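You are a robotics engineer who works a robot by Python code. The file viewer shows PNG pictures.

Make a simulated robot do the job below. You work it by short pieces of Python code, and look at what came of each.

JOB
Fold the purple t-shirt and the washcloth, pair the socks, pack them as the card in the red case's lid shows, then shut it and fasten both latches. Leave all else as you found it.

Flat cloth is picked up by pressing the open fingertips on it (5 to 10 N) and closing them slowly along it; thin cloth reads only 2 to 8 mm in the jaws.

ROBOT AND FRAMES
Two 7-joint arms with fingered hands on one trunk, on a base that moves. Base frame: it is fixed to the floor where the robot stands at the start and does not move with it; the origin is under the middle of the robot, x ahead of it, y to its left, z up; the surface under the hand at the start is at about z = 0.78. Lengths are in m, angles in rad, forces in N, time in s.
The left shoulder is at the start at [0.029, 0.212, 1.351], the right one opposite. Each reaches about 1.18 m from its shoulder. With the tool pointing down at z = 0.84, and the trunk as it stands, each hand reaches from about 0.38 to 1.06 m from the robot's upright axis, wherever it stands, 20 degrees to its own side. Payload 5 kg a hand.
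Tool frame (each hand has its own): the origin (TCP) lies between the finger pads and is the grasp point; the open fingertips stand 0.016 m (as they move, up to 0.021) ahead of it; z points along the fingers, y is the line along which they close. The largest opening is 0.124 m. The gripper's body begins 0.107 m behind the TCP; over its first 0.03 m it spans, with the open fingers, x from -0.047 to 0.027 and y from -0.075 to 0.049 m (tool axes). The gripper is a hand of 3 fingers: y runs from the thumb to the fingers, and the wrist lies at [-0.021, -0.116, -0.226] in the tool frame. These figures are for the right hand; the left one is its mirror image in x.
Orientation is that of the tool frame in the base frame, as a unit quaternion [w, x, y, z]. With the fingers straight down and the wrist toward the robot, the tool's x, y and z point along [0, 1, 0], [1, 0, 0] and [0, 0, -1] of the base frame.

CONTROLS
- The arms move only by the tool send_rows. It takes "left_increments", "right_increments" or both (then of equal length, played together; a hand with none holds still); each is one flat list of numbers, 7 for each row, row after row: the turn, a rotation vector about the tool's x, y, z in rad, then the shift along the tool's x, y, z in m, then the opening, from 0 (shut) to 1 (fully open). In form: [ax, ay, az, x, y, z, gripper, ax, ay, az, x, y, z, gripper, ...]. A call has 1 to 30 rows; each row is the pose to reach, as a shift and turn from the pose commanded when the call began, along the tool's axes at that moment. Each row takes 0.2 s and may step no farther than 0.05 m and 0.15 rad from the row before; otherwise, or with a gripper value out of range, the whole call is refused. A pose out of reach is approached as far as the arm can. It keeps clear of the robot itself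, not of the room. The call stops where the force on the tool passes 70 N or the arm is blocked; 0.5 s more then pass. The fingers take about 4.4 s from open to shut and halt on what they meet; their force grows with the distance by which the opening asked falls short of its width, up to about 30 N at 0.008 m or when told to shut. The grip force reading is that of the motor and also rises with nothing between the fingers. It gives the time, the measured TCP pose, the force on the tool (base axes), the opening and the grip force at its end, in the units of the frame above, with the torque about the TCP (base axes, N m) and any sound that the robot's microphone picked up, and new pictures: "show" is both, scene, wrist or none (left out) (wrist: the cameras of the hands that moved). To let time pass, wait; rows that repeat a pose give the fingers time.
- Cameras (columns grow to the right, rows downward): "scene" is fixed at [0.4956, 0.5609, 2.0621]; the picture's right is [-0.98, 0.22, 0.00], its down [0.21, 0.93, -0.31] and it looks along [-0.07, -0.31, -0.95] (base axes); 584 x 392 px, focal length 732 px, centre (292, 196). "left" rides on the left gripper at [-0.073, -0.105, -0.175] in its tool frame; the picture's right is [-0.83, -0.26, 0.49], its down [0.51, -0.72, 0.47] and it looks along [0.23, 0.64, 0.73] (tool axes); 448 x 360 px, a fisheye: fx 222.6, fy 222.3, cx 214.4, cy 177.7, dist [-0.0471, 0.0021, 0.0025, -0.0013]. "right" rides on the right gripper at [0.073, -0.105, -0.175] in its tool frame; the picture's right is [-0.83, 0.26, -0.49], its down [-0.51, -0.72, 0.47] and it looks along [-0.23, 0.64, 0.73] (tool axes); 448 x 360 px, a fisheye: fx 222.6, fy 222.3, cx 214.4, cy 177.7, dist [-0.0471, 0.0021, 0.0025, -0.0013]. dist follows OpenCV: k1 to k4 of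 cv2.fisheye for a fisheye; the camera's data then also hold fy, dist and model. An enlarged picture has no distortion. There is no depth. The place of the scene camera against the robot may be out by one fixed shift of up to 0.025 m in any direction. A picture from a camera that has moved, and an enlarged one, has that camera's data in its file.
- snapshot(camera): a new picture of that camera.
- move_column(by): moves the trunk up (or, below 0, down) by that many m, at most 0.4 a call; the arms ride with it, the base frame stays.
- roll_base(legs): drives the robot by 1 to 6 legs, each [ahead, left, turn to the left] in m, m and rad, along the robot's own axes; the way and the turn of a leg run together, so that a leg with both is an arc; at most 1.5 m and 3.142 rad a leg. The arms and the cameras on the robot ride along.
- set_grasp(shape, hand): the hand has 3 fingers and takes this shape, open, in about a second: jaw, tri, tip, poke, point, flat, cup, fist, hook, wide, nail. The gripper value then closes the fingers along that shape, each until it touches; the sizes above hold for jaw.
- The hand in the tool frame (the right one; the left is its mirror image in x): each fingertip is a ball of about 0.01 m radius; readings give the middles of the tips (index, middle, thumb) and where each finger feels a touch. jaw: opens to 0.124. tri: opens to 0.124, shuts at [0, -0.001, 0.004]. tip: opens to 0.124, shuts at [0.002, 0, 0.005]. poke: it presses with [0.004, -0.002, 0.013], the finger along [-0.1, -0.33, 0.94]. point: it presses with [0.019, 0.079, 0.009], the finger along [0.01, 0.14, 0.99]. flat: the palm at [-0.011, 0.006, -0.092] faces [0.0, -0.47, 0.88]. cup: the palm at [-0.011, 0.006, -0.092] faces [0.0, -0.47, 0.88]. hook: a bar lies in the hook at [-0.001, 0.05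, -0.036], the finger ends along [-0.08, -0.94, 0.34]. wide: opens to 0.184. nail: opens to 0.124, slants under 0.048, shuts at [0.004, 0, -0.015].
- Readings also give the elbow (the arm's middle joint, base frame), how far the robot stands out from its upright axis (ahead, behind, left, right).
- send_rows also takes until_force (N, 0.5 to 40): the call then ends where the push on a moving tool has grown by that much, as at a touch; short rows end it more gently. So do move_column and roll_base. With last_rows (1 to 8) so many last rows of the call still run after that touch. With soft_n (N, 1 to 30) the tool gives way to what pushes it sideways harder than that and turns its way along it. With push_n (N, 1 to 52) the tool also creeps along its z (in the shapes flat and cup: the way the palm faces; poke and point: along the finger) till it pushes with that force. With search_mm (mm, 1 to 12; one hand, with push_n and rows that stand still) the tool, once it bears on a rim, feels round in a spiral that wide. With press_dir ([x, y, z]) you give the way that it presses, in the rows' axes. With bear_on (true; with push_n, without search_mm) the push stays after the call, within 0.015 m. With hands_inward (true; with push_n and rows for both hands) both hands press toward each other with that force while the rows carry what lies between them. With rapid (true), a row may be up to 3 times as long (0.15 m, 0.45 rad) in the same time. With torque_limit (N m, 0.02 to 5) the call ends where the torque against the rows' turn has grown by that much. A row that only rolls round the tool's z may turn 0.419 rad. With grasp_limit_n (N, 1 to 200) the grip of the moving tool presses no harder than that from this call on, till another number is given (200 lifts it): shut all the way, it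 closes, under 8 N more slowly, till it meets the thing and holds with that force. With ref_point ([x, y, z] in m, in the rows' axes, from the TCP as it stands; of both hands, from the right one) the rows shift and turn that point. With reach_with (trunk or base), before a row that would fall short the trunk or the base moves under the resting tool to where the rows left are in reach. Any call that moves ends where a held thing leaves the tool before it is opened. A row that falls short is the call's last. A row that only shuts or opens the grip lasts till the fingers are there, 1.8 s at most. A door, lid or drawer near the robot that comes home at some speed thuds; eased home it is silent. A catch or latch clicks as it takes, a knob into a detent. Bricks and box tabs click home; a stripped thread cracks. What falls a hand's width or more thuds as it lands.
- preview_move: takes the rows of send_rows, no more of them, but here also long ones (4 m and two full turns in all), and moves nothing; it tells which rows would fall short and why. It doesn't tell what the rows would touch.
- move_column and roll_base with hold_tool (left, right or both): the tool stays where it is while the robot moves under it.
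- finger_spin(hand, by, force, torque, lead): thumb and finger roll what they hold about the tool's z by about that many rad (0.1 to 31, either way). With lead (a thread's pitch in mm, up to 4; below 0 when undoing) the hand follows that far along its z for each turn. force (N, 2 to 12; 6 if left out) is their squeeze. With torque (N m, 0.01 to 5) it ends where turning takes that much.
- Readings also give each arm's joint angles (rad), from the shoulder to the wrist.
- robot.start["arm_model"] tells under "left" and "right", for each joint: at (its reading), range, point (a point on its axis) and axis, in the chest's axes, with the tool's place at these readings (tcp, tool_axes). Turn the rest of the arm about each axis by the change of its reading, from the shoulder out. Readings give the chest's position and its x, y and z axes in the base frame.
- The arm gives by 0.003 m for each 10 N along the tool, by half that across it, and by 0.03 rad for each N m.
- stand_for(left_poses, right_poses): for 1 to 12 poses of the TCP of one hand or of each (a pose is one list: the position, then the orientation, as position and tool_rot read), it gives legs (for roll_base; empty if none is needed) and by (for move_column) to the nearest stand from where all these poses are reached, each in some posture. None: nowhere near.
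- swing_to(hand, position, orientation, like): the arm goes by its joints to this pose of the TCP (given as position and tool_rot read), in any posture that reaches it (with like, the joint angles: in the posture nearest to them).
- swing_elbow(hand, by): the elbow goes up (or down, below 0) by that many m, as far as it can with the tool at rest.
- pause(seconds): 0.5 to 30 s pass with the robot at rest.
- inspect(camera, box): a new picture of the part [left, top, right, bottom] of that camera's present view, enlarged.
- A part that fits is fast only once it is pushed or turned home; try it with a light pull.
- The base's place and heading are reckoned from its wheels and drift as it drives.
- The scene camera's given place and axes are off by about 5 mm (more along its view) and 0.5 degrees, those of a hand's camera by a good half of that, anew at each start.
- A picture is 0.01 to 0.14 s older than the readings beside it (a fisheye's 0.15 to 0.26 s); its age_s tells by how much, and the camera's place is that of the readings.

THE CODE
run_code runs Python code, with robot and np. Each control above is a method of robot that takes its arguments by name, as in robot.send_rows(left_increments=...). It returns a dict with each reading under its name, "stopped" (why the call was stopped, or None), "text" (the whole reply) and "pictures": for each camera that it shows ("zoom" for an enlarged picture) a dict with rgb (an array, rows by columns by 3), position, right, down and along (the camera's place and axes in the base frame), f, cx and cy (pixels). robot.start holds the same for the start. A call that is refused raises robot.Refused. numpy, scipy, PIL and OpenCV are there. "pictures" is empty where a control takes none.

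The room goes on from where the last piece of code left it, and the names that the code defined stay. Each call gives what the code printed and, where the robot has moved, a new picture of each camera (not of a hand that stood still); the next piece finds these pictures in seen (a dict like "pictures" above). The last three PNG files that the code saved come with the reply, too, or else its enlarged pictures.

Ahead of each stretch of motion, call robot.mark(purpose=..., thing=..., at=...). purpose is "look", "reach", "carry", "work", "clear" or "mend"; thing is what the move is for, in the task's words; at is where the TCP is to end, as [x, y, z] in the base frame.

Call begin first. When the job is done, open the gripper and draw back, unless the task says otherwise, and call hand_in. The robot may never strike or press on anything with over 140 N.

Request:
begin()

```text
The code runs in /workdir/runs/start0.
time: 0.0
left_position: [0.5318, 0.628, 0.9939]
left_tool_rot: [0.002, 0.708, 0.706, 0.002]
left_force: [0.0, 0.0, 0.0]
left_ft_torque: [0.0, 0.0, 0.0]
left_finger_gap: 0.1236
left_grasp_force: 0.1
left_shape: jaw
left_fingertips: [[-0.0091, 0.0704, 0.0039], [0.0162, 0.0709, 0.005], [-0.0006, -0.0714, 0.0027]]
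left_joint angles: [0.016, 0.92, 0.518, 1.888, 1.026, -1.297, -0.04]
left_elbow: [-0.0011, 0.603, 1.0739]
right_position: [0.5999, 0.0465, 0.9341]
right_tool_rot: [0.001, 0.708, 0.706, 0.0]
right_force: [0.0, 0.0, 0.0]
right_ft_torque: [0.0, 0.0, 0.0]
right_finger_gap: 0.1236
right_grasp_force: 0.0
right_shape: jaw
right_fingertips: [[0.0091, 0.0713, 0.0038], [-0.0157, 0.0719, 0.0047], [0.0, -0.0717, 0.0019]]
right_joint angles: [0.714, 0.225, -0.785, 2.028, 0.033, -1.751, 0.817]
right_elbow: [0.2678, -0.294, 0.943]
trunk travel left (down, up): [-0.533, 0.03]
robot x, y, heading: [0.0004, -0.0007, -0.001]
stands out: [0.7, 0.26, 0.72, 0.38]
chest position: [0.0097, -0.0001, 1.3551]
chest axes: [[0.9718, 0.0, -0.2357], [0.0, 1.0, 0.0], [0.2357, 0.0, 0.9718]]
at 0 s; pictures: scene, right, left
```

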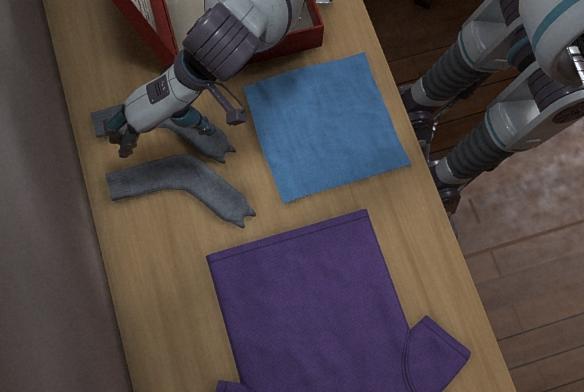

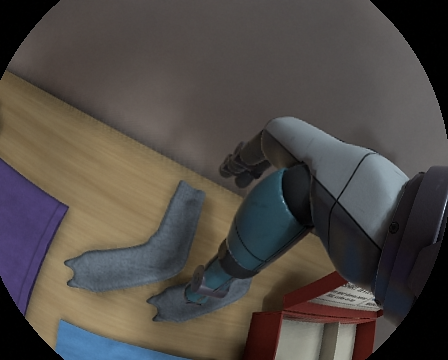

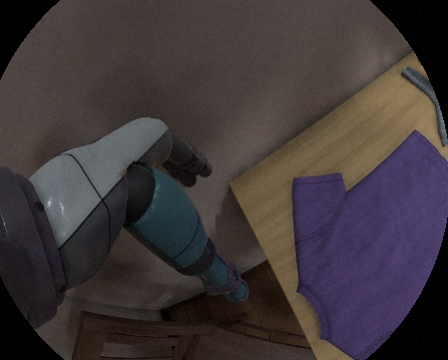

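```python
import json
print(robot.start.keys())
for k,v in robot.start['pictures'].items():
    print(k,{a:b for a,b in v.items() if a!='rgb'})
print(robot.start['arm_model'])
r=robot.inspect(camera='scene',box=[90,0,350,100])
r=robot.inspect(camera='right',box=[230,250,410,360])
print(r['text'])
print([a for a in dir(robot) if not a.startswith('_')])
```

```text
dict_keys(['stopped', 'text', 'time', 'left_position', 'left_tool_rot', 'left_force', 'left_ft_torque', 'left_finger_gap', 'left_grasp_force', 'left_shape', 'left_fingertips', 'left_joint angles', 'left_elbow', 'right_position', 'right_tool_rot', 'right_force', 'right_ft_torque', 'right_finger_gap', 'right_grasp_force', 'right_shape', 'right_fingertips', 'right_joint angles', 'right_elbow', 'trunk travel left (down, up)', 'robot x, y, heading', 'stands out', 'chest position', 'chest axes', 'pictures', 'arm_model'])
scene {'position': array([0.4956, 0.5609, 2.0621]), 'right': array([-0.9757,  0.2189,  0.    ]), 'down': array([ 0.2078,  0.9265, -0.3138]), 'along': array([-0.0687, -0.3062, -0.9495]), 'f': 731.5, 'cx': 292.0, 'cy': 196.0, 'age_s': 0.062}
right {'position': array([0.4953, 0.1203, 1.1097]), 'right': array([ 0.2579, -0.8301,  0.4944]), 'down': array([-0.7226, -0.5054, -0.4716]), 'along': array([ 0.6414, -0.2356, -0.7302]), 'f': 222.6, 'cx': 214.4, 'cy': 177.7, 'fy': 222.3, 'dist': array([-0.0471,  0.0021,  0.0025, -0.0013]), 'model': 'fisheye', 'age_s': 0.197}
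left {'position': array([0.4258, 0.5546, 1.1688]), 'right': array([-0.2617, -0.8289, -0.4944]), 'down': array([-0.7172,  0.5099, -0.4751]), 'along': array([ 0.6459,  0.2302, -0.7279]), 'f': 222.6, 'cx': 214.4, 'cy': 177.7, 'fy': 222.3, 'dist': array([-0.0471,  0.0021,  0.0025, -0.0013]), 'model': 'fisheye', 'age_s': 0.204}
{'left': {'at': [0.01588, 0.91909, 0.51766, 1.88862, 1.02695, -1.29643, -0.04084], 'range': [[-1.15192, 2.96706], [-0.40143, 2.56563], [-2.56563, 2.56563], [0.03491, 2.51327], [-2.86234, 2.86234], [-2.00713, 2.00713], [-3.00197, 3.00197]], 'point': [[0.02, 0.1279, 0.0], [0.02, 0.2117, 0.0], [0.0214, 0.3258, -0.087], [0.0556, 0.6028, -0.2755], [0.1809, 0.6385, -0.2102], [0.4261, 0.6496, -0.0372], [0.4688, 0.6495, -0.0718]], 'axis': [[0.0, -1.0, 0.0], [0.9999, 0.0, 0.0158], [-0.0096, -0.795, 0.6065], [0.5058, -0.5271, -0.6829], [-0.8164, -0.0368, -0.5763], [0.0232, -0.9993, 0.0308], [-0.7766, 0.0014, 0.63]], 'slides': [False, False, False, False, False, False, False], 'tcp': [0.5928, 0.628, -0.2281], 'tool_axes': [[0.0025, 1.0, 0.0008], [0.9705, -0.0026, 0.2411], [0.2411, 0.0002, -0.9705]]}, 'right': {'at': [0.71401, 0.22585, -0.78505, 2.02895, 0.03368, -1.75109, 0.81647], 'range': [[-1.15192, 2.96706], [-0.40143, 2.56563], [-2.56563, 2.56563], [0.03491, 2.51327], [-2.86234, 2.86234], [-2.00713, 2.00713], [-3.00197, 3.00197]], 'point': [[0.02, -0.128, 0.0], [0.02, -0.2117, 0.0], [0.1116, -0.2439, -0.1057], [0.3482, -0.2942, -0.34], [0.4199, -0.1891, -0.2687], [0.5071, 0.0261, -0.0784], [0.5497, 0.0259, -0.1132]], 'axis': [[0.0, -1.0, 0.0], [-0.7558, 0.0, -0.6548], [0.6382, -0.224, -0.7366], [0.4304, -0.6894, 0.5826], [0.2902, 0.7169, 0.6339], [0.459, -0.6855, 0.5651], [0.774, -0.0037, -0.6331]], 'slides': [False, False, False, False, False, False, False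], 'tcp': [0.6731, 0.0466, -0.27], 'tool_axes': [[0.0035, 1.0, -0.0016], [0.9715, -0.003, 0.2372], [0.2372, -0.0024, -0.9715]]}}
0.97 times; it has an f, cx and cy of its own
['Refused', 'start']
at 0 s; pictures: 002_zoom.png, 003_zoom.png
```

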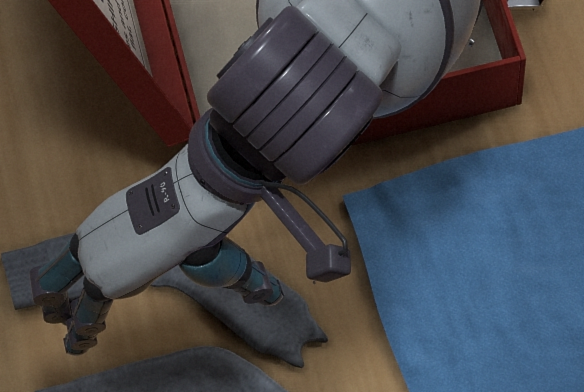

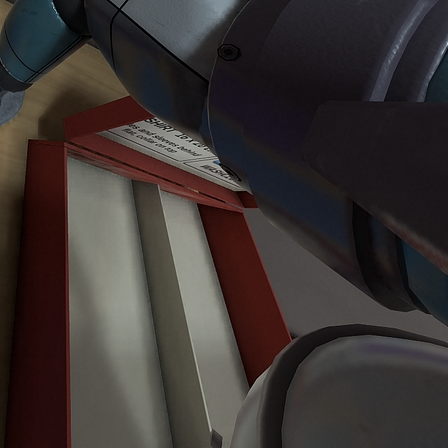

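```python
import cv2
from PIL import Image
from scipy.spatial.transform import Rotation as Rot
np.set_printoptions(precision=4,suppress=True)
def ray(cam,u,v):
    if cam.get('model')=='fisheye':
        K=np.array([[cam['f'],0,cam['cx']],[0,cam.get('fy',cam['f']),cam['cy']],[0,0,1.]])
        x=(u-cam['cx'])/cam['f']; y=(v-cam['cy'])/cam.get('fy',cam['f'])
        td=np.hypot(x,y); k=cam['dist']; t=td
        for i in range(20):
            t=td/(1+k[0]*t**2+k[1]*t**4+k[2]*t**6+k[3]*t**8)
        if td<1e-9: d=np.array([0,0,1.])
        else: d=np.array([x/td*np.sin(t),y/td*np.sin(t),np.cos(t)])
    else:
        d=np.array([(u-cam['cx'])/cam['f'],(v-cam['cy'])/cam.get('fy',cam['f']),1.])
    w=d[0]*np.array(cam['right'])+d[1]*np.array(cam['down'])+d[2]*np.array(cam['along'])
    return w/np.linalg.norm(w)
def hit(cam,u,v,z=0.78):
    d=ray(cam,u,v); p=np.array(cam['position'])
    return p+d*(z-p[2])/d[2]
def proj(cam,P):
    P=np.atleast_2d(P)-np.array(cam['position'])
    x=P@np.array(cam['right']);y=P@np.array(cam['down']);z=P@np.array(cam['along'])
    if cam.get('model')=='fisheye':
        r=np.hypot(x,y)+1e-12;t=np.arctan2(r,z);k=cam['dist']
        td=t*(1+k[0]*t**2+k[1]*t**4+k[2]*t**6+k[3]*t**8)
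        return np.stack([cam['cx']+cam['f']*td*x/r,cam['cy']+cam.get('fy',cam['f'])*td*y/r],1)
    u=cam['cx']+cam['f']*x/z; v=cam['cy']+cam.get('fy',cam['f'])*y/z
    u[z<=0]=-1e4
    return np.stack([u,v],1)
def ortho(cam,xr,yr,z=0.78,res=0.001,name=None,grid=0.05):
    # picture: up = +x, left = +y
    xs=np.arange(xr[1],xr[0],-res); ys=np.arange(yr[1],yr[0],-res)
    X,Y=np.meshgrid(xs,ys,indexing='ij')
    uv=proj(cam,np.stack([X.ravel(),Y.ravel(),np.full(X.size,z)],1))
    im=cv2.remap(np.ascontiguousarray(cam['rgb']).astype(np.uint8),uv[:,0].reshape(X.shape).astype(np.float32),uv[:,1].reshape(X.shape).astype(np.float32),cv2.INTER_CUBIC)
    im=np.clip(255*(im/255.)**0.75,0,255).astype(np.uint8)
    if grid:
        ov=im.copy()
        for x in np.arange(np.ceil(xr[0]/grid)*grid,xr[1],grid):
            r=int(round((xr[1]-x)/res)); cv2.line(ov,(0,r),(im.shape[1],r),(255,255,0),1)
        for y in np.arange(np.ceil(yr[0]/grid)*grid,yr[1],grid):
            c=int(round((yr[1]-y)/res)); cv2.line(ov,(c,0),(c,im.shape[0]),(255,255,0),1)
        im=cv2.addWeighted(im,0.8,ov,0.2,0)
        for x in np.arange(np.ceil(xr[0]/grid)*grid,xr[1],grid):
            r=int(round((xr[1]-x)/res)); cv2.putText(im,'%.2f'%x,(2,r-2),0,0.35,(255,255,255),1)
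        for y in np.arange(np.ceil(yr[0]/grid)*grid,yr[1],grid):
            c=int(round((yr[1]-y)/res)); cv2.putText(im,'%.2f'%y,(c+2,10),0,0.35,(255,255,255),1)
    if name: Image.fromarray(im).save(name)
    return im
S0=robot.start['pictures']
ortho(S0['scene'],(0.1,0.9),(-0.3,0.8),name='a.png')
ortho(S0['left'],(0.1,0.9),(-0.1,0.9),name='b.png')
ortho(S0['right'],(0.1,0.9),(-0.6,0.5),name='c.png')
```

```text
at 0 s; pictures: a.png, b.png, c.png
```

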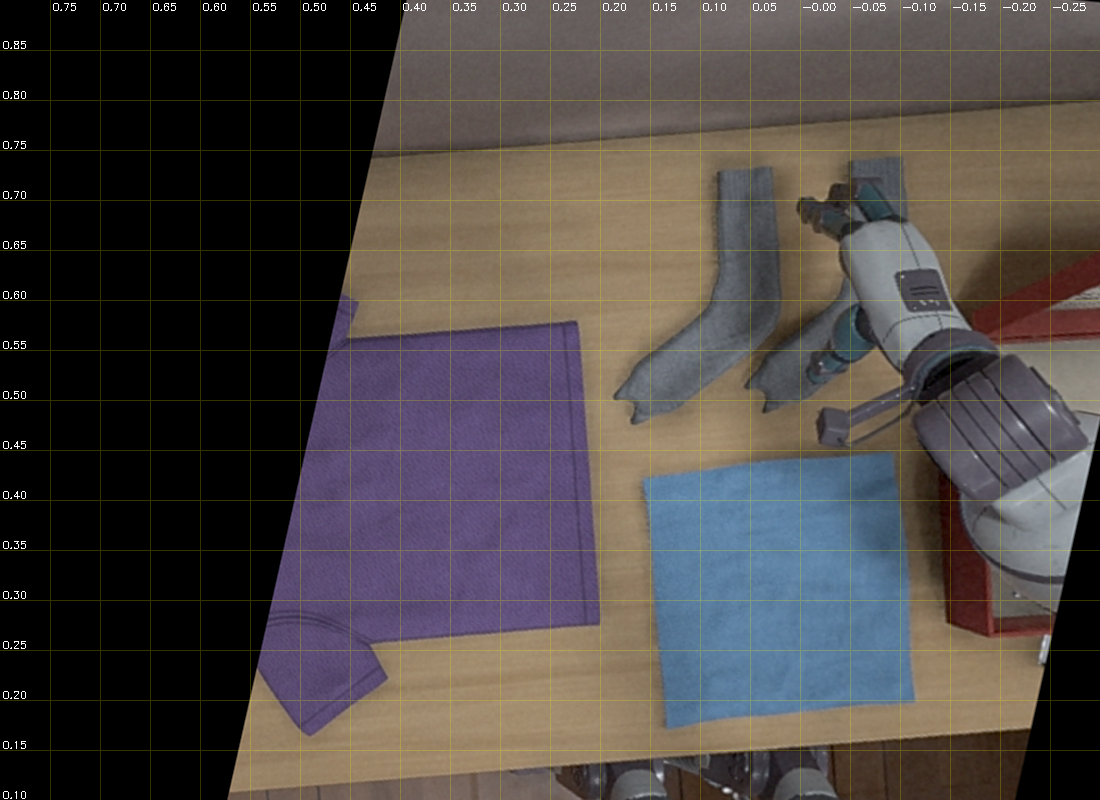

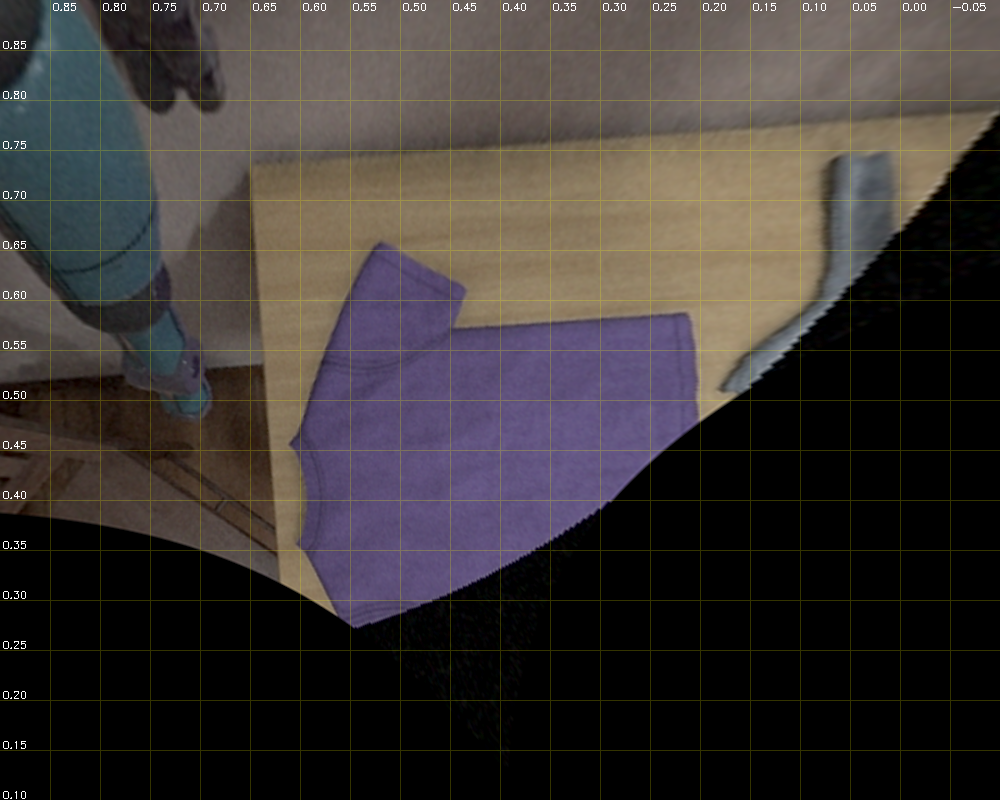

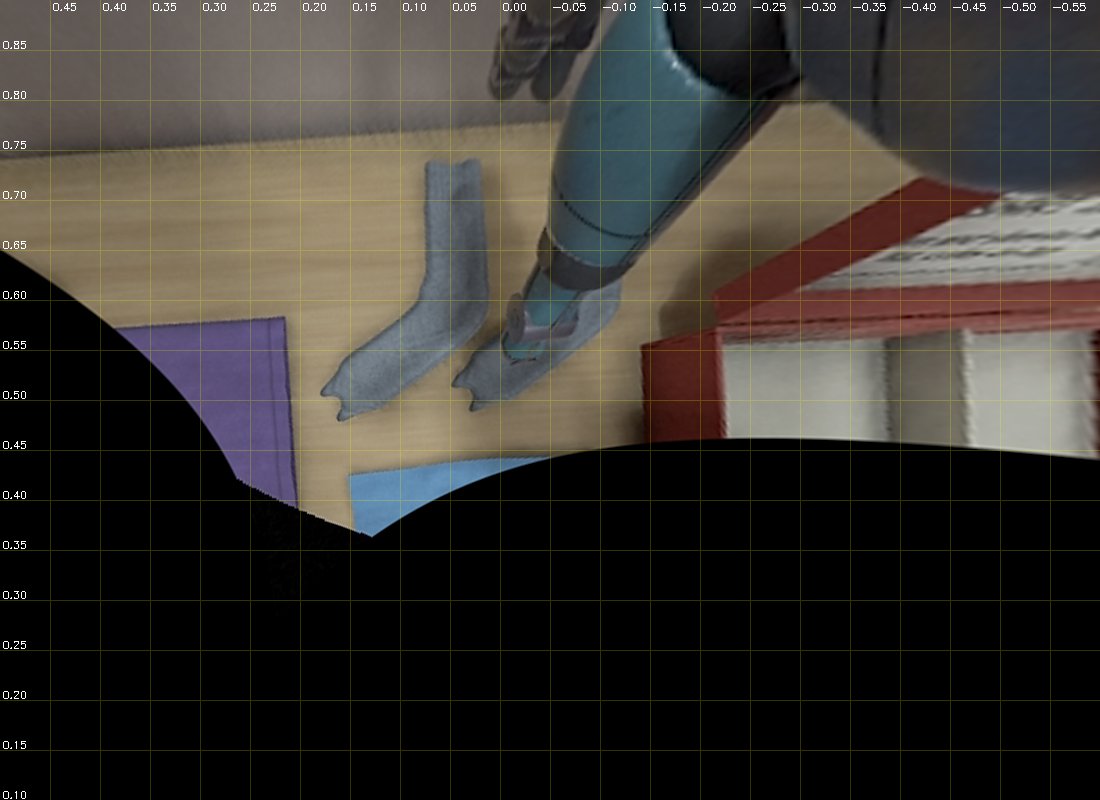

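```python
from scipy.spatial.transform import Slerp
from scipy.interpolate import PchipInterpolator
def q2R(q): return Rot.from_quat([q[1],q[2],q[3],q[0]])
def R2q(R):
    q=R.as_quat(); return [q[3],q[0],q[1],q[2]]
RD=Rot.from_matrix(np.array([[0,1,0],[1,0,0],[0,0,-1.]]).T)
def ori(yaw=0,pitch=0,roll=0):
    # yaw: heading of tool y (deg, left +). pitch>0: fingers tip forward (along heading). roll about heading
    return Rot.from_euler('z',yaw,degrees=True)*Rot.from_euler('x',roll,degrees=True)*Rot.from_euler('y',-pitch,degrees=True)*RD
ST={'last':robot.start,'grip':{'left':1.0,'right':1.0}}
def upd(r):
    ST['last']=r; return r
def pose(h):
    r=ST['last']; return np.array(r[h+'_position']),q2R(r[h+'_tool_rot'])
def brief(r,hs=('left','right')):
    print('t',r['time'],'stopped',r['stopped'])
    for h in hs:
        R=q2R(r[h+'_tool_rot']).as_matrix()
        print(' ',h,np.array(r[h+'_position']),'y',R[:,1].round(2),'z',R[:,2].round(2),'F',r[h+'_force'],'gap',r[h+'_finger_gap'],'gf',r[h+'_grasp_force'])
    for l in r['text'].split('\n'):
        k=l.split(':')[0]
        if k not in robot.start and l.strip(): print('   >',l)
def path(h,wps,step=0.035,astep=0.11,n=None,ease=True,start=None):
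    # wps: list of (pos,Rot or None,grip or None); smooth path through them -> list of (pos,Rot,grip)
    p0,R0=pose(h) if start is None else start
    P=[p0];Rs=[R0];G=[ST['grip'][h]]
    for w in wps:
        P.append(np.array(w[0],float)); Rs.append(w[1] if len(w)>1 and w[1] is not None else Rs[-1]); G.append(w[2] if len(w)>2 and w[2] is not None else G[-1])
    d=[max(np.linalg.norm(P[i+1]-P[i])/step,(Rs[i].inv()*Rs[i+1]).magnitude()/astep,0.05) for i in range(len(P)-1)]
    s=np.concatenate([[0],np.cumsum(d)])
    if n is None: n=max(1,int(np.ceil(s[-1]+(1.5 if ease and s[-1]>1.5 else 0))))
    if ease and n>=4:
        w=np.ones(n); w[0]=w[-1]=0.45; w[1]=w[-2]=0.85
    else: w=np.ones(n)
    t=np.clip(np.cumsum(w)/w.sum()*s[-1],0,s[-1])
    pp=PchipInterpolator(s,np.array(P))(t) if len(P)>2 else np.array([P[0]+(P[1]-P[0])*a/s[-1] for a in t])
    rr=Slerp(s,Rot.concatenate(Rs))(t); gg=np.interp(t,s,G)
    return [(pp[i],rr[i],float(gg[i])) for i in range(n)]
def rows(h,tr):
    p0,R0=pose(h); out=[]
    for p,R,g in tr:
        out+=list((R0.inv()*R).as_rotvec())+list(R0.inv().apply(p-p0))+[float(np.clip(g,0,1))]
    return [float(x) for x in out]
def send(left=None,right=None,quiet=False,**kw):
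    n=len(left if left is not None else right)
    assert n<=30,n
    a={}
    if left is not None: a['left_increments']=rows('left',left)
    if right is not None: a['right_increments']=rows('right',right)
    r=upd(robot.send_rows(**a,**kw))
    if left is not None: ST['grip']['left']=left[-1][2]
    if right is not None: ST['grip']['right']=right[-1][2]
    if not quiet: brief(r,[h for h,t in (('left',left),('right',right)) if t is not None])
    return r
def prev(left=None,right=None):
    a={}
    if left is not None: a['left_increments']=rows('left',left)
    if right is not None: a['right_increments']=rows('right',right)
    r=robot.preview_move(**a); print(r['text']); return r
def both(wl,wr,**kw):
    n=max(len(path('left',wl,**kw)),len(path('right',wr,**kw)))
    return path('left',wl,n=n,**kw),path('right',wr,n=n,**kw)
tr=path('right',[([0.46,-0.08,0.97],ori(-10,5)),([0.40,-0.34,1.0],ori(-22,12))])
print(len(tr)); r=prev(right=tr); print(r.keys())
```

```text
15
right hand would fall short: row 7, 8, 9, 10, 11, 12, 13, 14, 15 (row 7: joint 4 at its end (1 is at the shoulder); short by 0.007 m and 0.0 rad; the last pose is in reach with the trunk moved by -0.5 m; with reach_with the robot looks for a place from which the rows are in reach)
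right fingertips at the last pose, as now bent (base frame): [[0.469, -0.358, 1.011], [0.46, -0.381, 1.011], [0.335, -0.314, 0.983]]
dict_keys(['stopped', 'text', 'right hand would fall short', 'right fingertips at the last pose, as now bent (base frame)', 'pictures'])
at 0 s; pictures: scene
```

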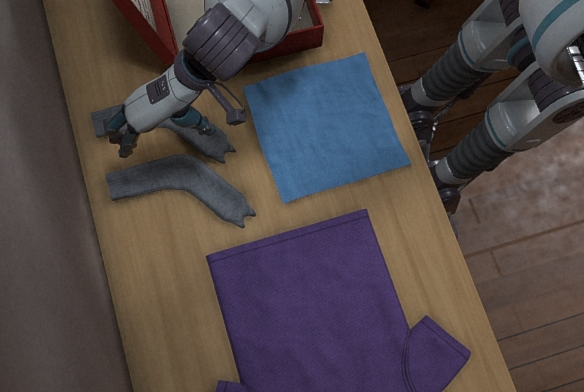

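```python
robot.mark(purpose='look',thing="card in the red case's lid",at=[0.35,0.047,0.934])
r=upd(robot.roll_base(legs=[[-0.25,0,0]])); brief(r); print(r['robot x, y, heading'],r['chest position'])
tr=path('right',[([0.35,-0.12,0.99],ori(-10,5)),([0.37,-0.33,1.02],ori(-20,12))])
print(len(tr)); r=prev(right=tr)
```

```text
t 2.5 stopped None
  left [0.2767 0.63   0.9937] y [1.   0.   0.01] z [ 0.01  0.   -1.  ] F [-0.1, -0.1, 0.2] gap 0.1236 gf 0.1
  right [0.3471 0.049  0.9339] y [1. 0. 0.] z [ 0. -0. -1.] F [0.1, -0.1, 0.1] gap 0.1236 gf 0.1
[-0.2513, -0.0023, 0.007] [-0.2429, -0.0, 1.3552]
13
every row is in reach
right fingertips at the last pose, as now bent (base frame): [[0.438, -0.346, 1.031], [0.431, -0.37, 1.031], [0.303, -0.306, 1.004]]
at 2 s; pictures: scene, right, left
```

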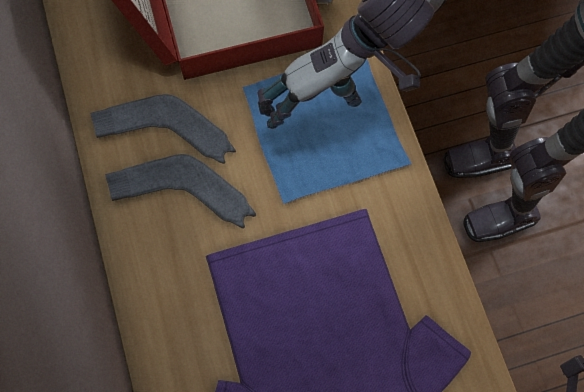

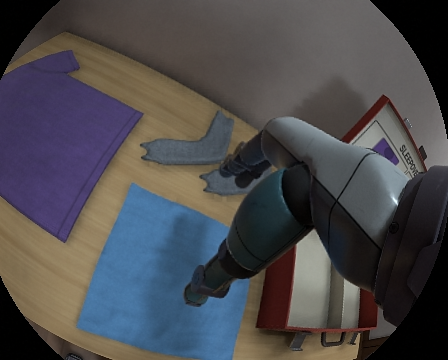

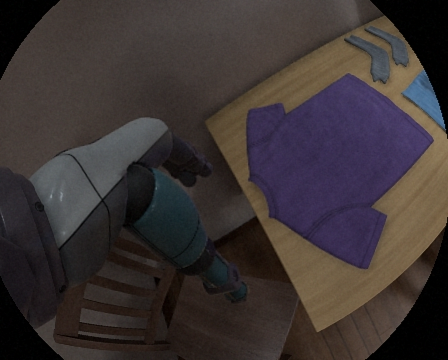

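```python
S1=dict(seen)
robot.mark(purpose='look',thing="card in the red case's lid",at=[0.37,-0.36,1.02])
tr=path('right',[([0.35,-0.12,0.99],ori(-10,5)),([0.37,-0.36,1.02],ori(-20,12))])
r=send(right=tr,show='wrist')
C1=r['pictures']['right']
uv=proj(C1,[[0.62,-0.15,1.12],[0.62,-0.5,1.12],[0.57,-0.15,0.87],[0.57,-0.5,0.87]]);print(uv)
```

```text
t 5.8 stopped None
  right [ 0.3693 -0.3605  1.0209] y [ 0.92 -0.34  0.21] z [ 0.2  -0.08 -0.98] F [-0.2, 0.1, 0.1] gap 0.1236 gf 0.1
   > right joints allow a turn about the tool's z of: [0.698, -4.363]
[[110.079    3.9523]
 [284.8412  92.0636]
 [ 61.4818 140.4151]
 [218.0708 188.9398]]
at 6 s; pictures: scene, right
```

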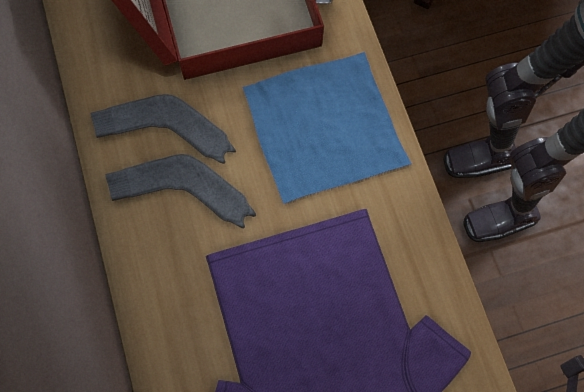

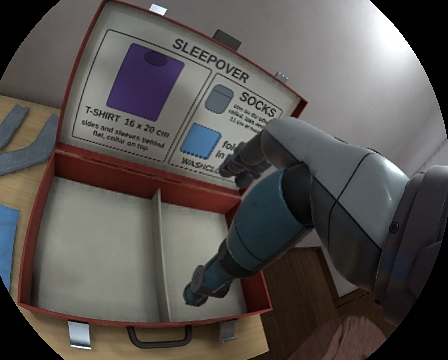

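```python
S2=dict(seen)
r=robot.inspect(camera='right',box=[60,20,300,200]); Z1=r['pictures']['zoom']
r=robot.inspect(camera='right',box=[170,70,290,190]); Z2=r['pictures']['zoom']
r=robot.inspect(camera='right',box=[70,90,180,170]); Z3=r['pictures']['zoom']
```

```text
at 6 s; pictures: 011_zoom.png, 012_zoom.png, 013_zoom.png
```

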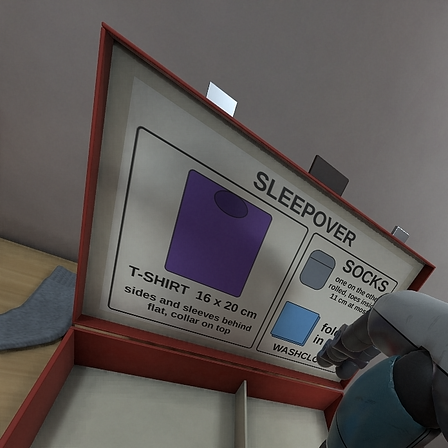

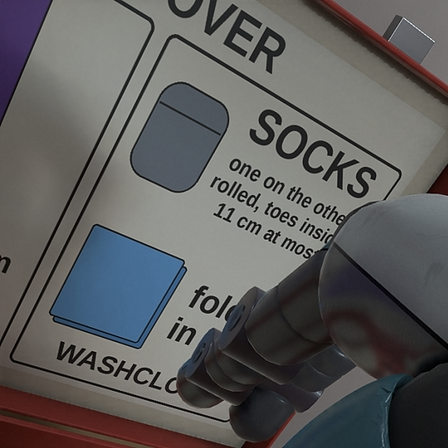

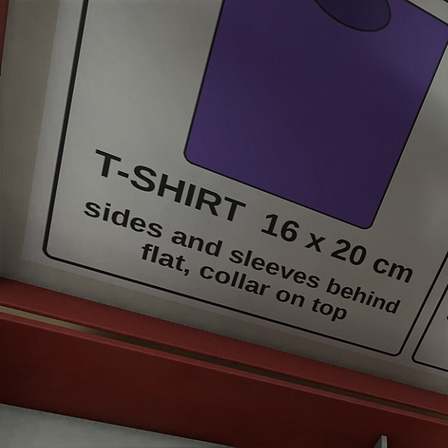

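```python
robot.mark(purpose='look',thing="card in the red case's lid",at=[0.345,-0.44,1.0])
tr=path('right',[([0.345,-0.44,1.0],ori(-30,6))])
r=send(right=tr,show='wrist')
C2=r['pictures']['right']
uv=proj(C2,[[0.62,-0.31,1.08],[0.62,-0.5,1.08],[0.57,-0.31,0.87],[0.57,-0.5,0.87]]);print(uv)
b=[int(uv[:,0].min()),int(uv[:,1].min()),int(uv[:,0].max()),int(uv[:,1].max())]
r=robot.inspect(camera='right',box=b); Z4=r['pictures']['zoom']
```

```text
t 7.0 stopped None
  right [ 0.3449 -0.4396  1.0002] y [ 0.86 -0.5   0.1 ] z [ 0.09 -0.05 -0.99] F [-0.4, 0.2, 0.0] gap 0.1236 gf 0.0
   > right joints allow a turn about the tool's z of: [0.524, -4.189]
[[125.4094  10.9375]
 [230.6791  49.022 ]
 [ 88.3558 129.9869]
 [180.8093 145.4925]]
at 7 s; pictures: scene, right, 015_zoom.png
```

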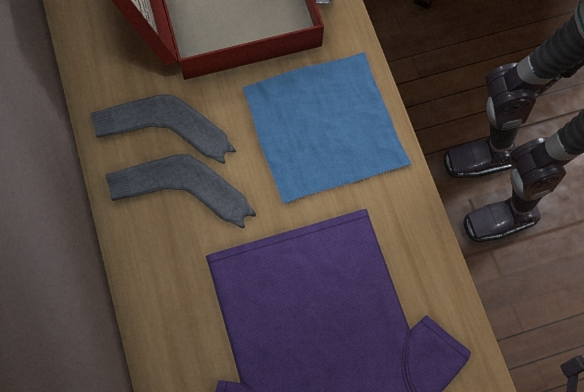

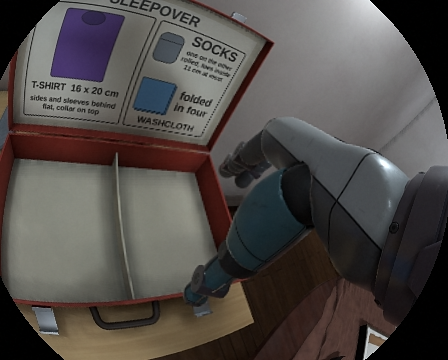

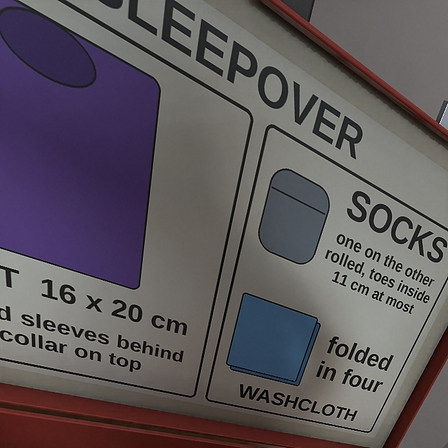

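```python
S3=dict(seen)
r=robot.inspect(camera='right',box=[15,285,85,355]); ZL1=r['pictures']['zoom']
r=robot.inspect(camera='right',box=[170,275,250,355]); ZL2=r['pictures']['zoom']
r=robot.inspect(camera='right',box=[205,0,280,60]); ZL3=r['pictures']['zoom']
```

```text
at 7 s; pictures: 017_zoom.png, 018_zoom.png, 019_zoom.png
```

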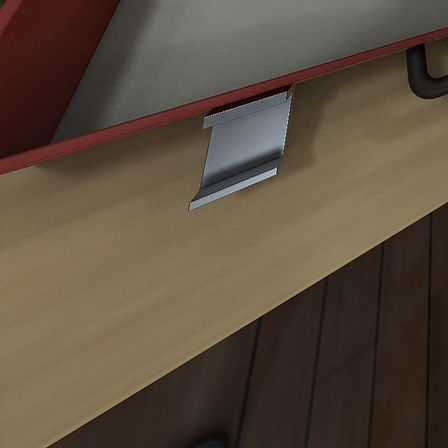

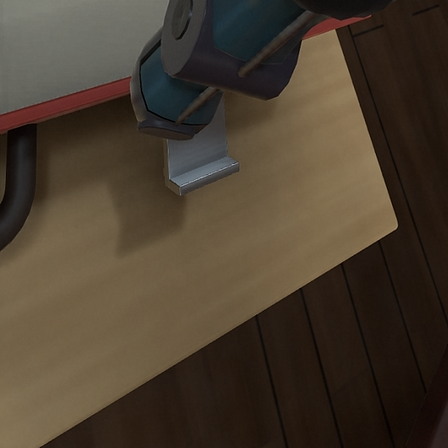

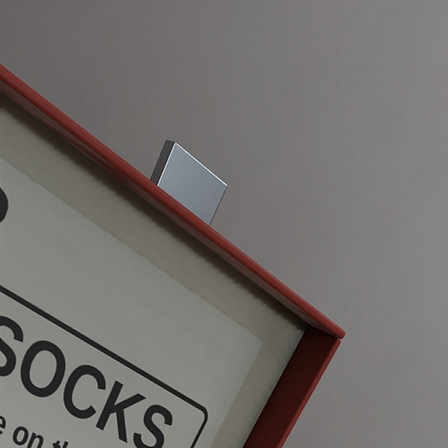

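```python
def big(cam,box=None,s=3,name='a.png',g=0.7,step=20,pts=None):
    im=cam['rgb']; 
    if box is None: box=[0,0,im.shape[1],im.shape[0]]
    c=im[box[1]:box[3],box[0]:box[2]].astype(np.uint8)
    c=cv2.resize(c,None,fx=s,fy=s,interpolation=cv2.INTER_CUBIC)
    c=np.clip(255*(c/255.)**g,0,255).astype(np.uint8)
    ov=c.copy()
    if step:
        for u in range((box[0]//step+1)*step,box[2],step):
            x=int((u-box[0]+0.5)*s); cv2.line(ov,(x,0),(x,c.shape[0]),(0,255,0),1)
        for v in range((box[1]//step+1)*step,box[3],step):
            y=int((v-box[1]+0.5)*s); cv2.line(ov,(0,y),(c.shape[1],y),(0,255,0),1)
        c=cv2.addWeighted(c,0.85,ov,0.15,0)
        for u in range((box[0]//step+1)*step,box[2],step):
            cv2.putText(c,str(u),(int((u-box[0]+0.5)*s)+1,10),0,0.35,(255,255,0),1)
        for v in range((box[1]//step+1)*step,box[3],step):
            cv2.putText(c,str(v),(0,int((v-box[1]+0.5)*s)-1),0,0.35,(255,255,0),1)
    if pts is not None:
        for u,v in proj(cam,pts):
            cv2.circle(c,(int((u-box[0]+0.5)*s),int((v-box[1]+0.5)*s)),3,(0,255,255),1)
    Image.fromarray(c).save(name); return c
big(C1,[0,0,330,360],3,'a.png'); big(C2,[0,0,330,360],3,'b.png'); _=big(S1['right'],[230,80,448,360],4,'c.png')
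```

```text
at 7 s; pictures: a.png, b.png, c.png
```

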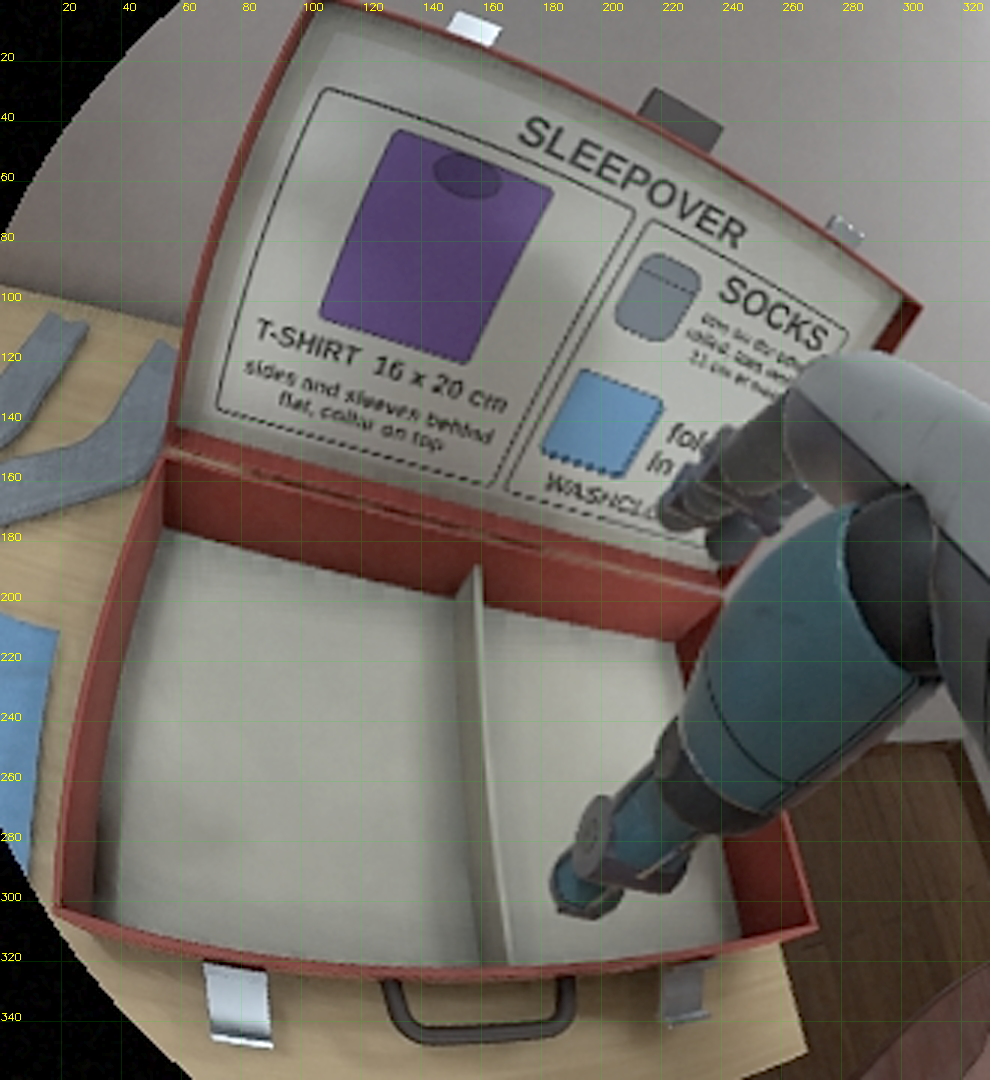

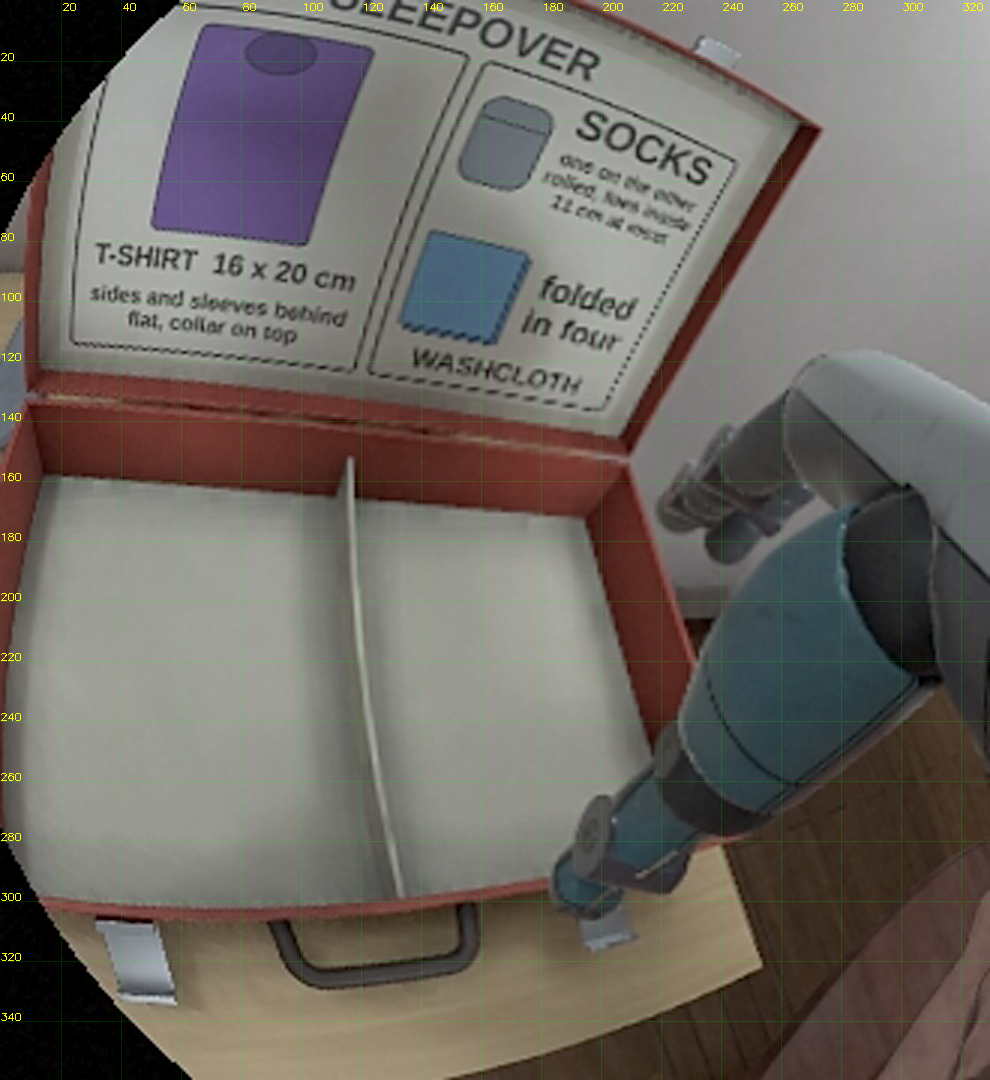

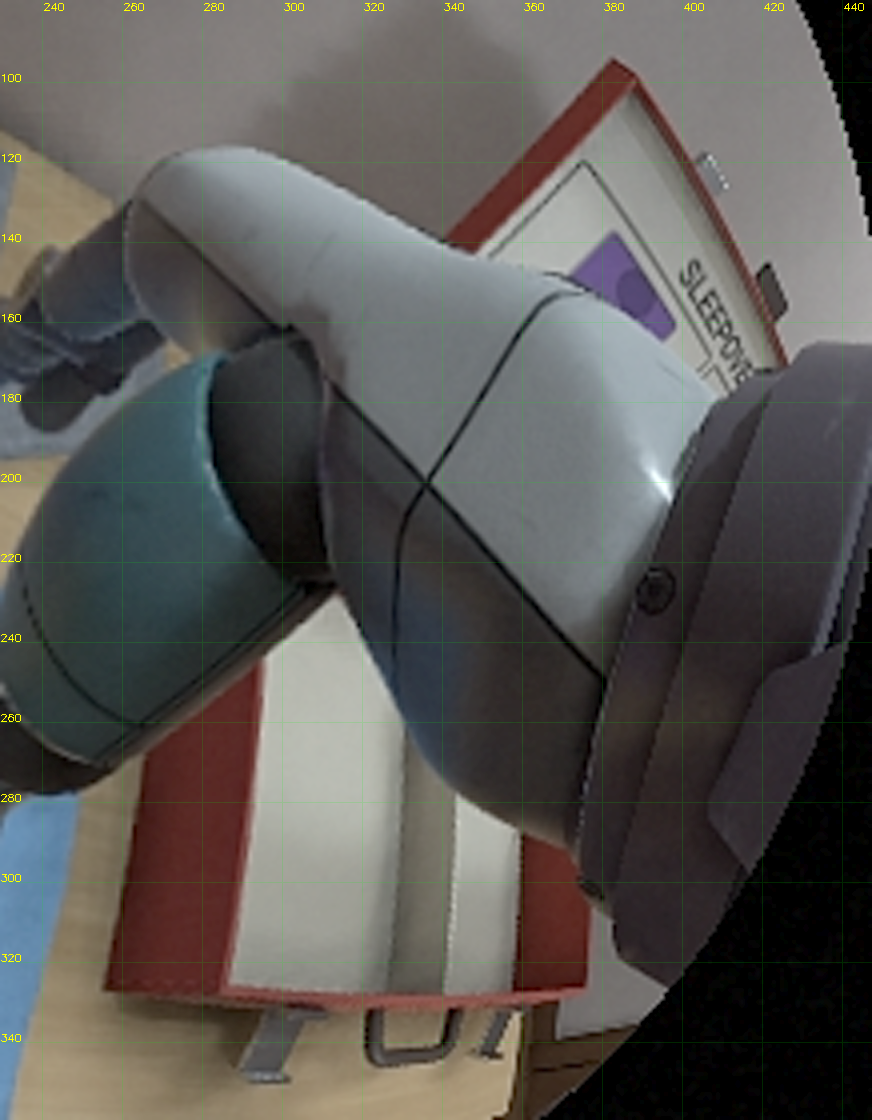

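```python
def tri(obs,name=''):
    A=np.zeros((3,3));b=np.zeros(3);L=[]
    for cam,u,v in obs:
        d=ray(cam,u,v);p=np.array(cam['position']);M=np.eye(3)-np.outer(d,d);A+=M;b+=M@p;L.append((M,p))
    X=np.linalg.solve(A,b); e=[np.linalg.norm(M@(X-p))*1000 for M,p in L]
    if name: print(name,X,np.round(e,1))
    return X
def a_(x,y): return (C1,x/3-0.5,y/3-0.5)
def b_(x,y): return (C2,x/3-0.5,y/3-0.5)
def c_(x,y): return (S1['right'],230+x/4-0.5,80+y/4-0.5)
tri([a_(54,912),c_(222,992)],'front-left top')
tri([a_(817,930),c_(588,993)],'front-right top')
tri([a_(164,456),b_(27,400)],'back-left top')
tri([a_(725,595),b_(630,458)],'back-right top')
tri([a_(162,526),b_(44,473)],'back-left floor')
tri([a_(675,642),b_(586,518)],'back-right floor')
tri([a_(478,565),b_(351,457)],'divider back top')
tri([a_(923,307),b_(822,129)],'lid top right')
tri([a_(306,3),c_(637,78)],'lid top left')
tri([a_(272,1047),b_(177,1003),c_(290,1080)],'L latch tip right')
tri([a_(213,1043),b_(118,999),c_(246,1080)],'L latch tip left')
tri([a_(204,964),b_(97,919),c_(290,1012)],'L latch root left')
tri([a_(267,971),b_(151,922),c_(327,1015)],'L latch root right')
tri([a_(709,1019),b_(637,938),c_(503,1055)],'R latch tip right')
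tri([a_(667,1027),b_(588,950),c_(478,1057)],'R latch tip left')
tri([a_(807,1052),b_(762,966)],'table corner')
tri([a_(655,88),c_(770,263)],'lid tab left')
tri([a_(456,8),c_(708,153)],'lid catch left')
print(hit(S1['right'],230+104/4-.5,80+990/4-.5))
ortho(C1,(0.15,0.65),(-0.6,-0.05),z=0.85,res=0.0006,name='a.png');
ortho(S3['scene'],(0.1,0.8),(-0.25,0.6),res=0.0008,name='b.png');
_=ortho(S1['left'],(0.1,0.8),(-0.1,0.75),res=0.0008,name='c.png')
```

```text
front-left top [ 0.2761 -0.1519  0.8558] [0.5 0.5]
front-right top [ 0.293  -0.5864  0.8593] [0.6 0.6]
back-left top [ 0.5517 -0.1421  0.8555] [0.4 0.4]
back-right top [ 0.5727 -0.575   0.8622] [1.2 1.2]
back-left floor [ 0.5566 -0.1409  0.7792] [0.2 0.2]
back-right floor [ 0.5749 -0.5797  0.783 ] [0.2 0.2]
divider back top [ 0.5642 -0.375   0.828 ] [0.2 0.2]
lid top right [ 0.6377 -0.5748  1.1314] [0.1 0.1]
lid top left [ 0.6112 -0.1355  1.1257] [2.8 2.8]
L latch tip right [ 0.2367 -0.2587  0.8178] [1.  1.  0.6]
L latch tip left [ 0.2346 -0.2269  0.8159] [2.  0.4 1.9]
L latch root left [ 0.2744 -0.2261  0.834 ] [0.9 1.3 1.2]
L latch root right [ 0.2761 -0.2564  0.8347] [1.3 1.3 2.6]
R latch tip right [ 0.248  -0.5168  0.8193] [1.6 0.8 0.9]
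R latch tip left [ 0.2476 -0.4887  0.8118] [1.6 0.1 1.5]
table corner [ 0.1948 -0.6383  0.775 ] [0.1 0.1]
lid tab left [ 0.6432 -0.3289  1.1489] [0.3 0.3]
lid catch left [ 0.6253 -0.2101  1.143 ] [0.7 0.7]
[ 0.2753 -0.154   0.78  ]
at 7 s; pictures: a.png, b.png, c.png
```

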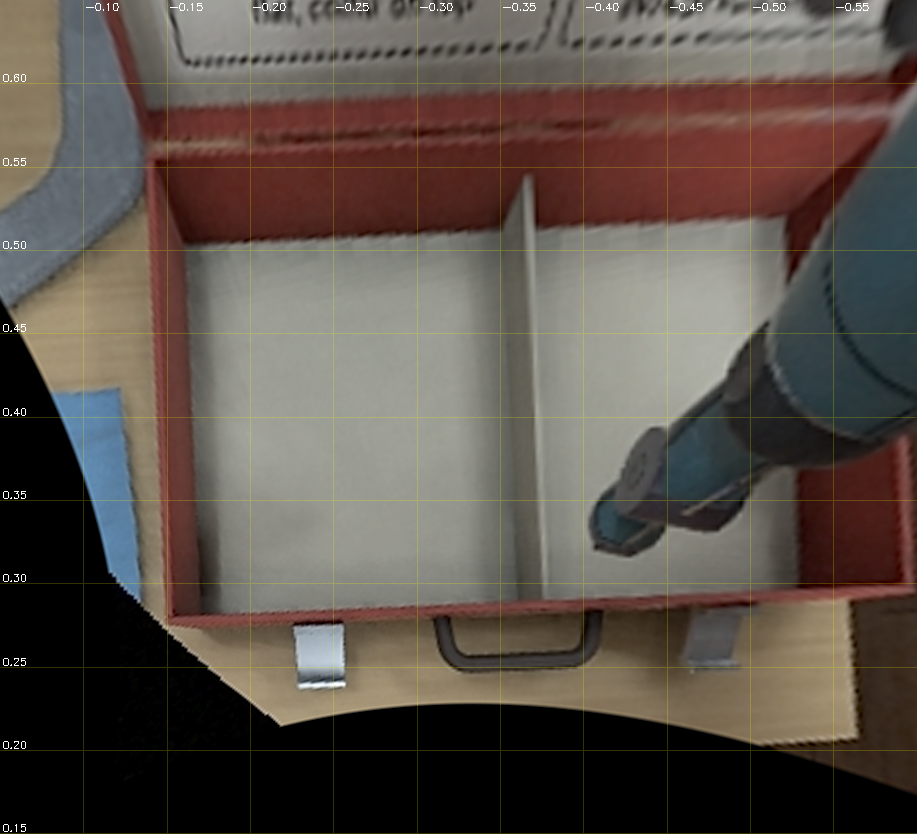

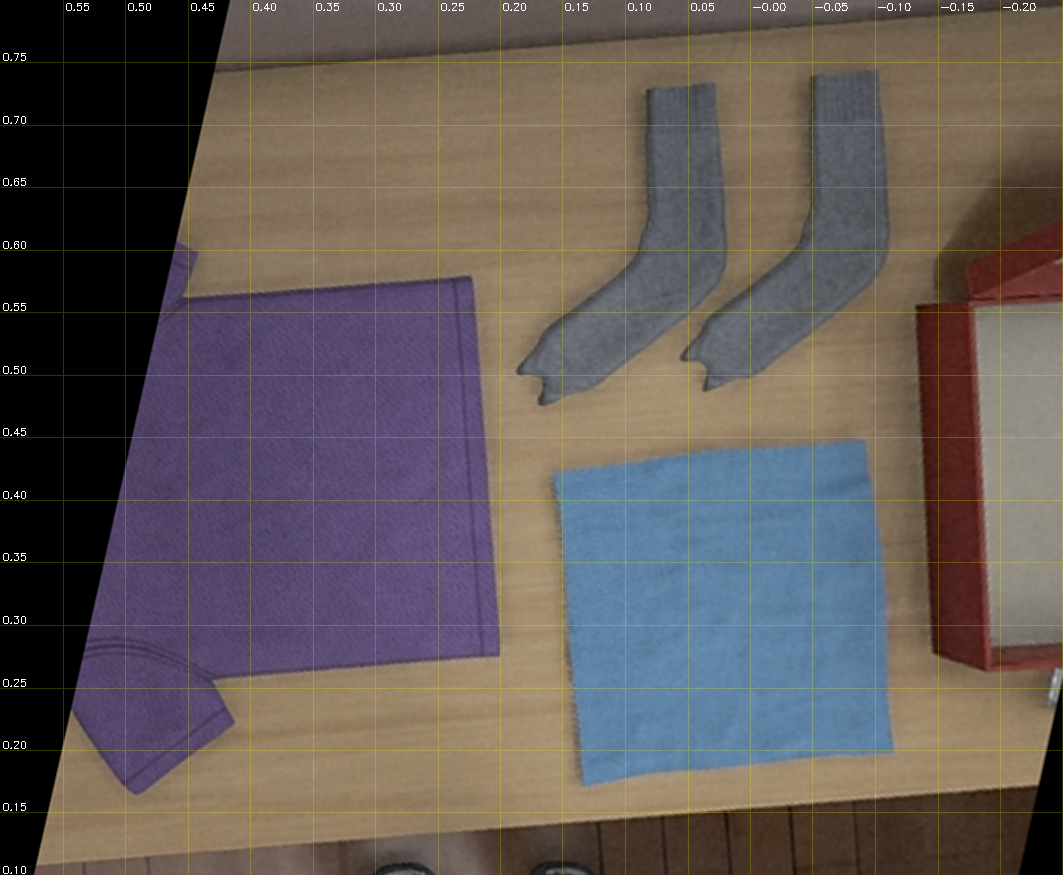

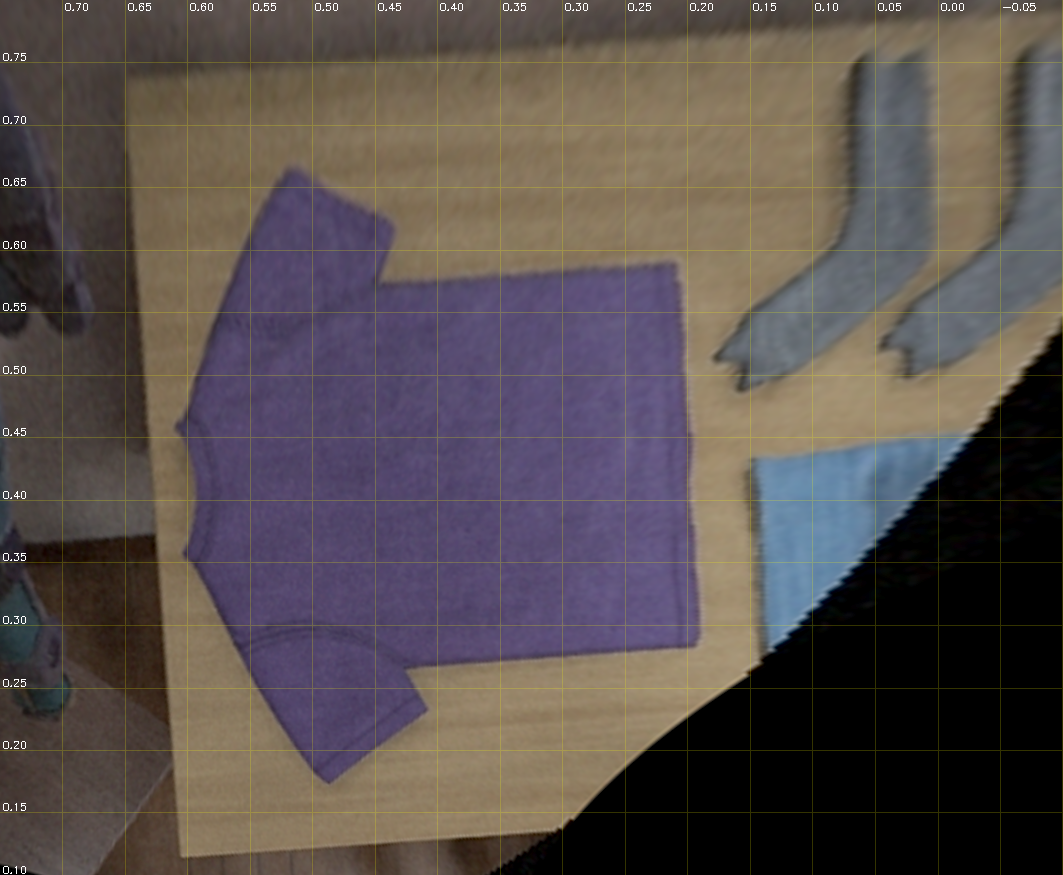

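```python
r=robot.inspect(camera='left',box=[230,150,320,240]); big(r['pictures']['zoom'],s=2,name='a.png',step=0,g=0.6)
r=robot.inspect(camera='scene',box=[85,85,275,235]); big(r['pictures']['zoom'],s=2,name='b.png',step=0,g=0.6)
r=robot.inspect(camera='left',box=[300,170,410,280]); _=big(r['pictures']['zoom'],s=2,name='c.png',step=0,g=0.6)
```

```text
at 7 s; pictures: a.png, b.png, c.png
```

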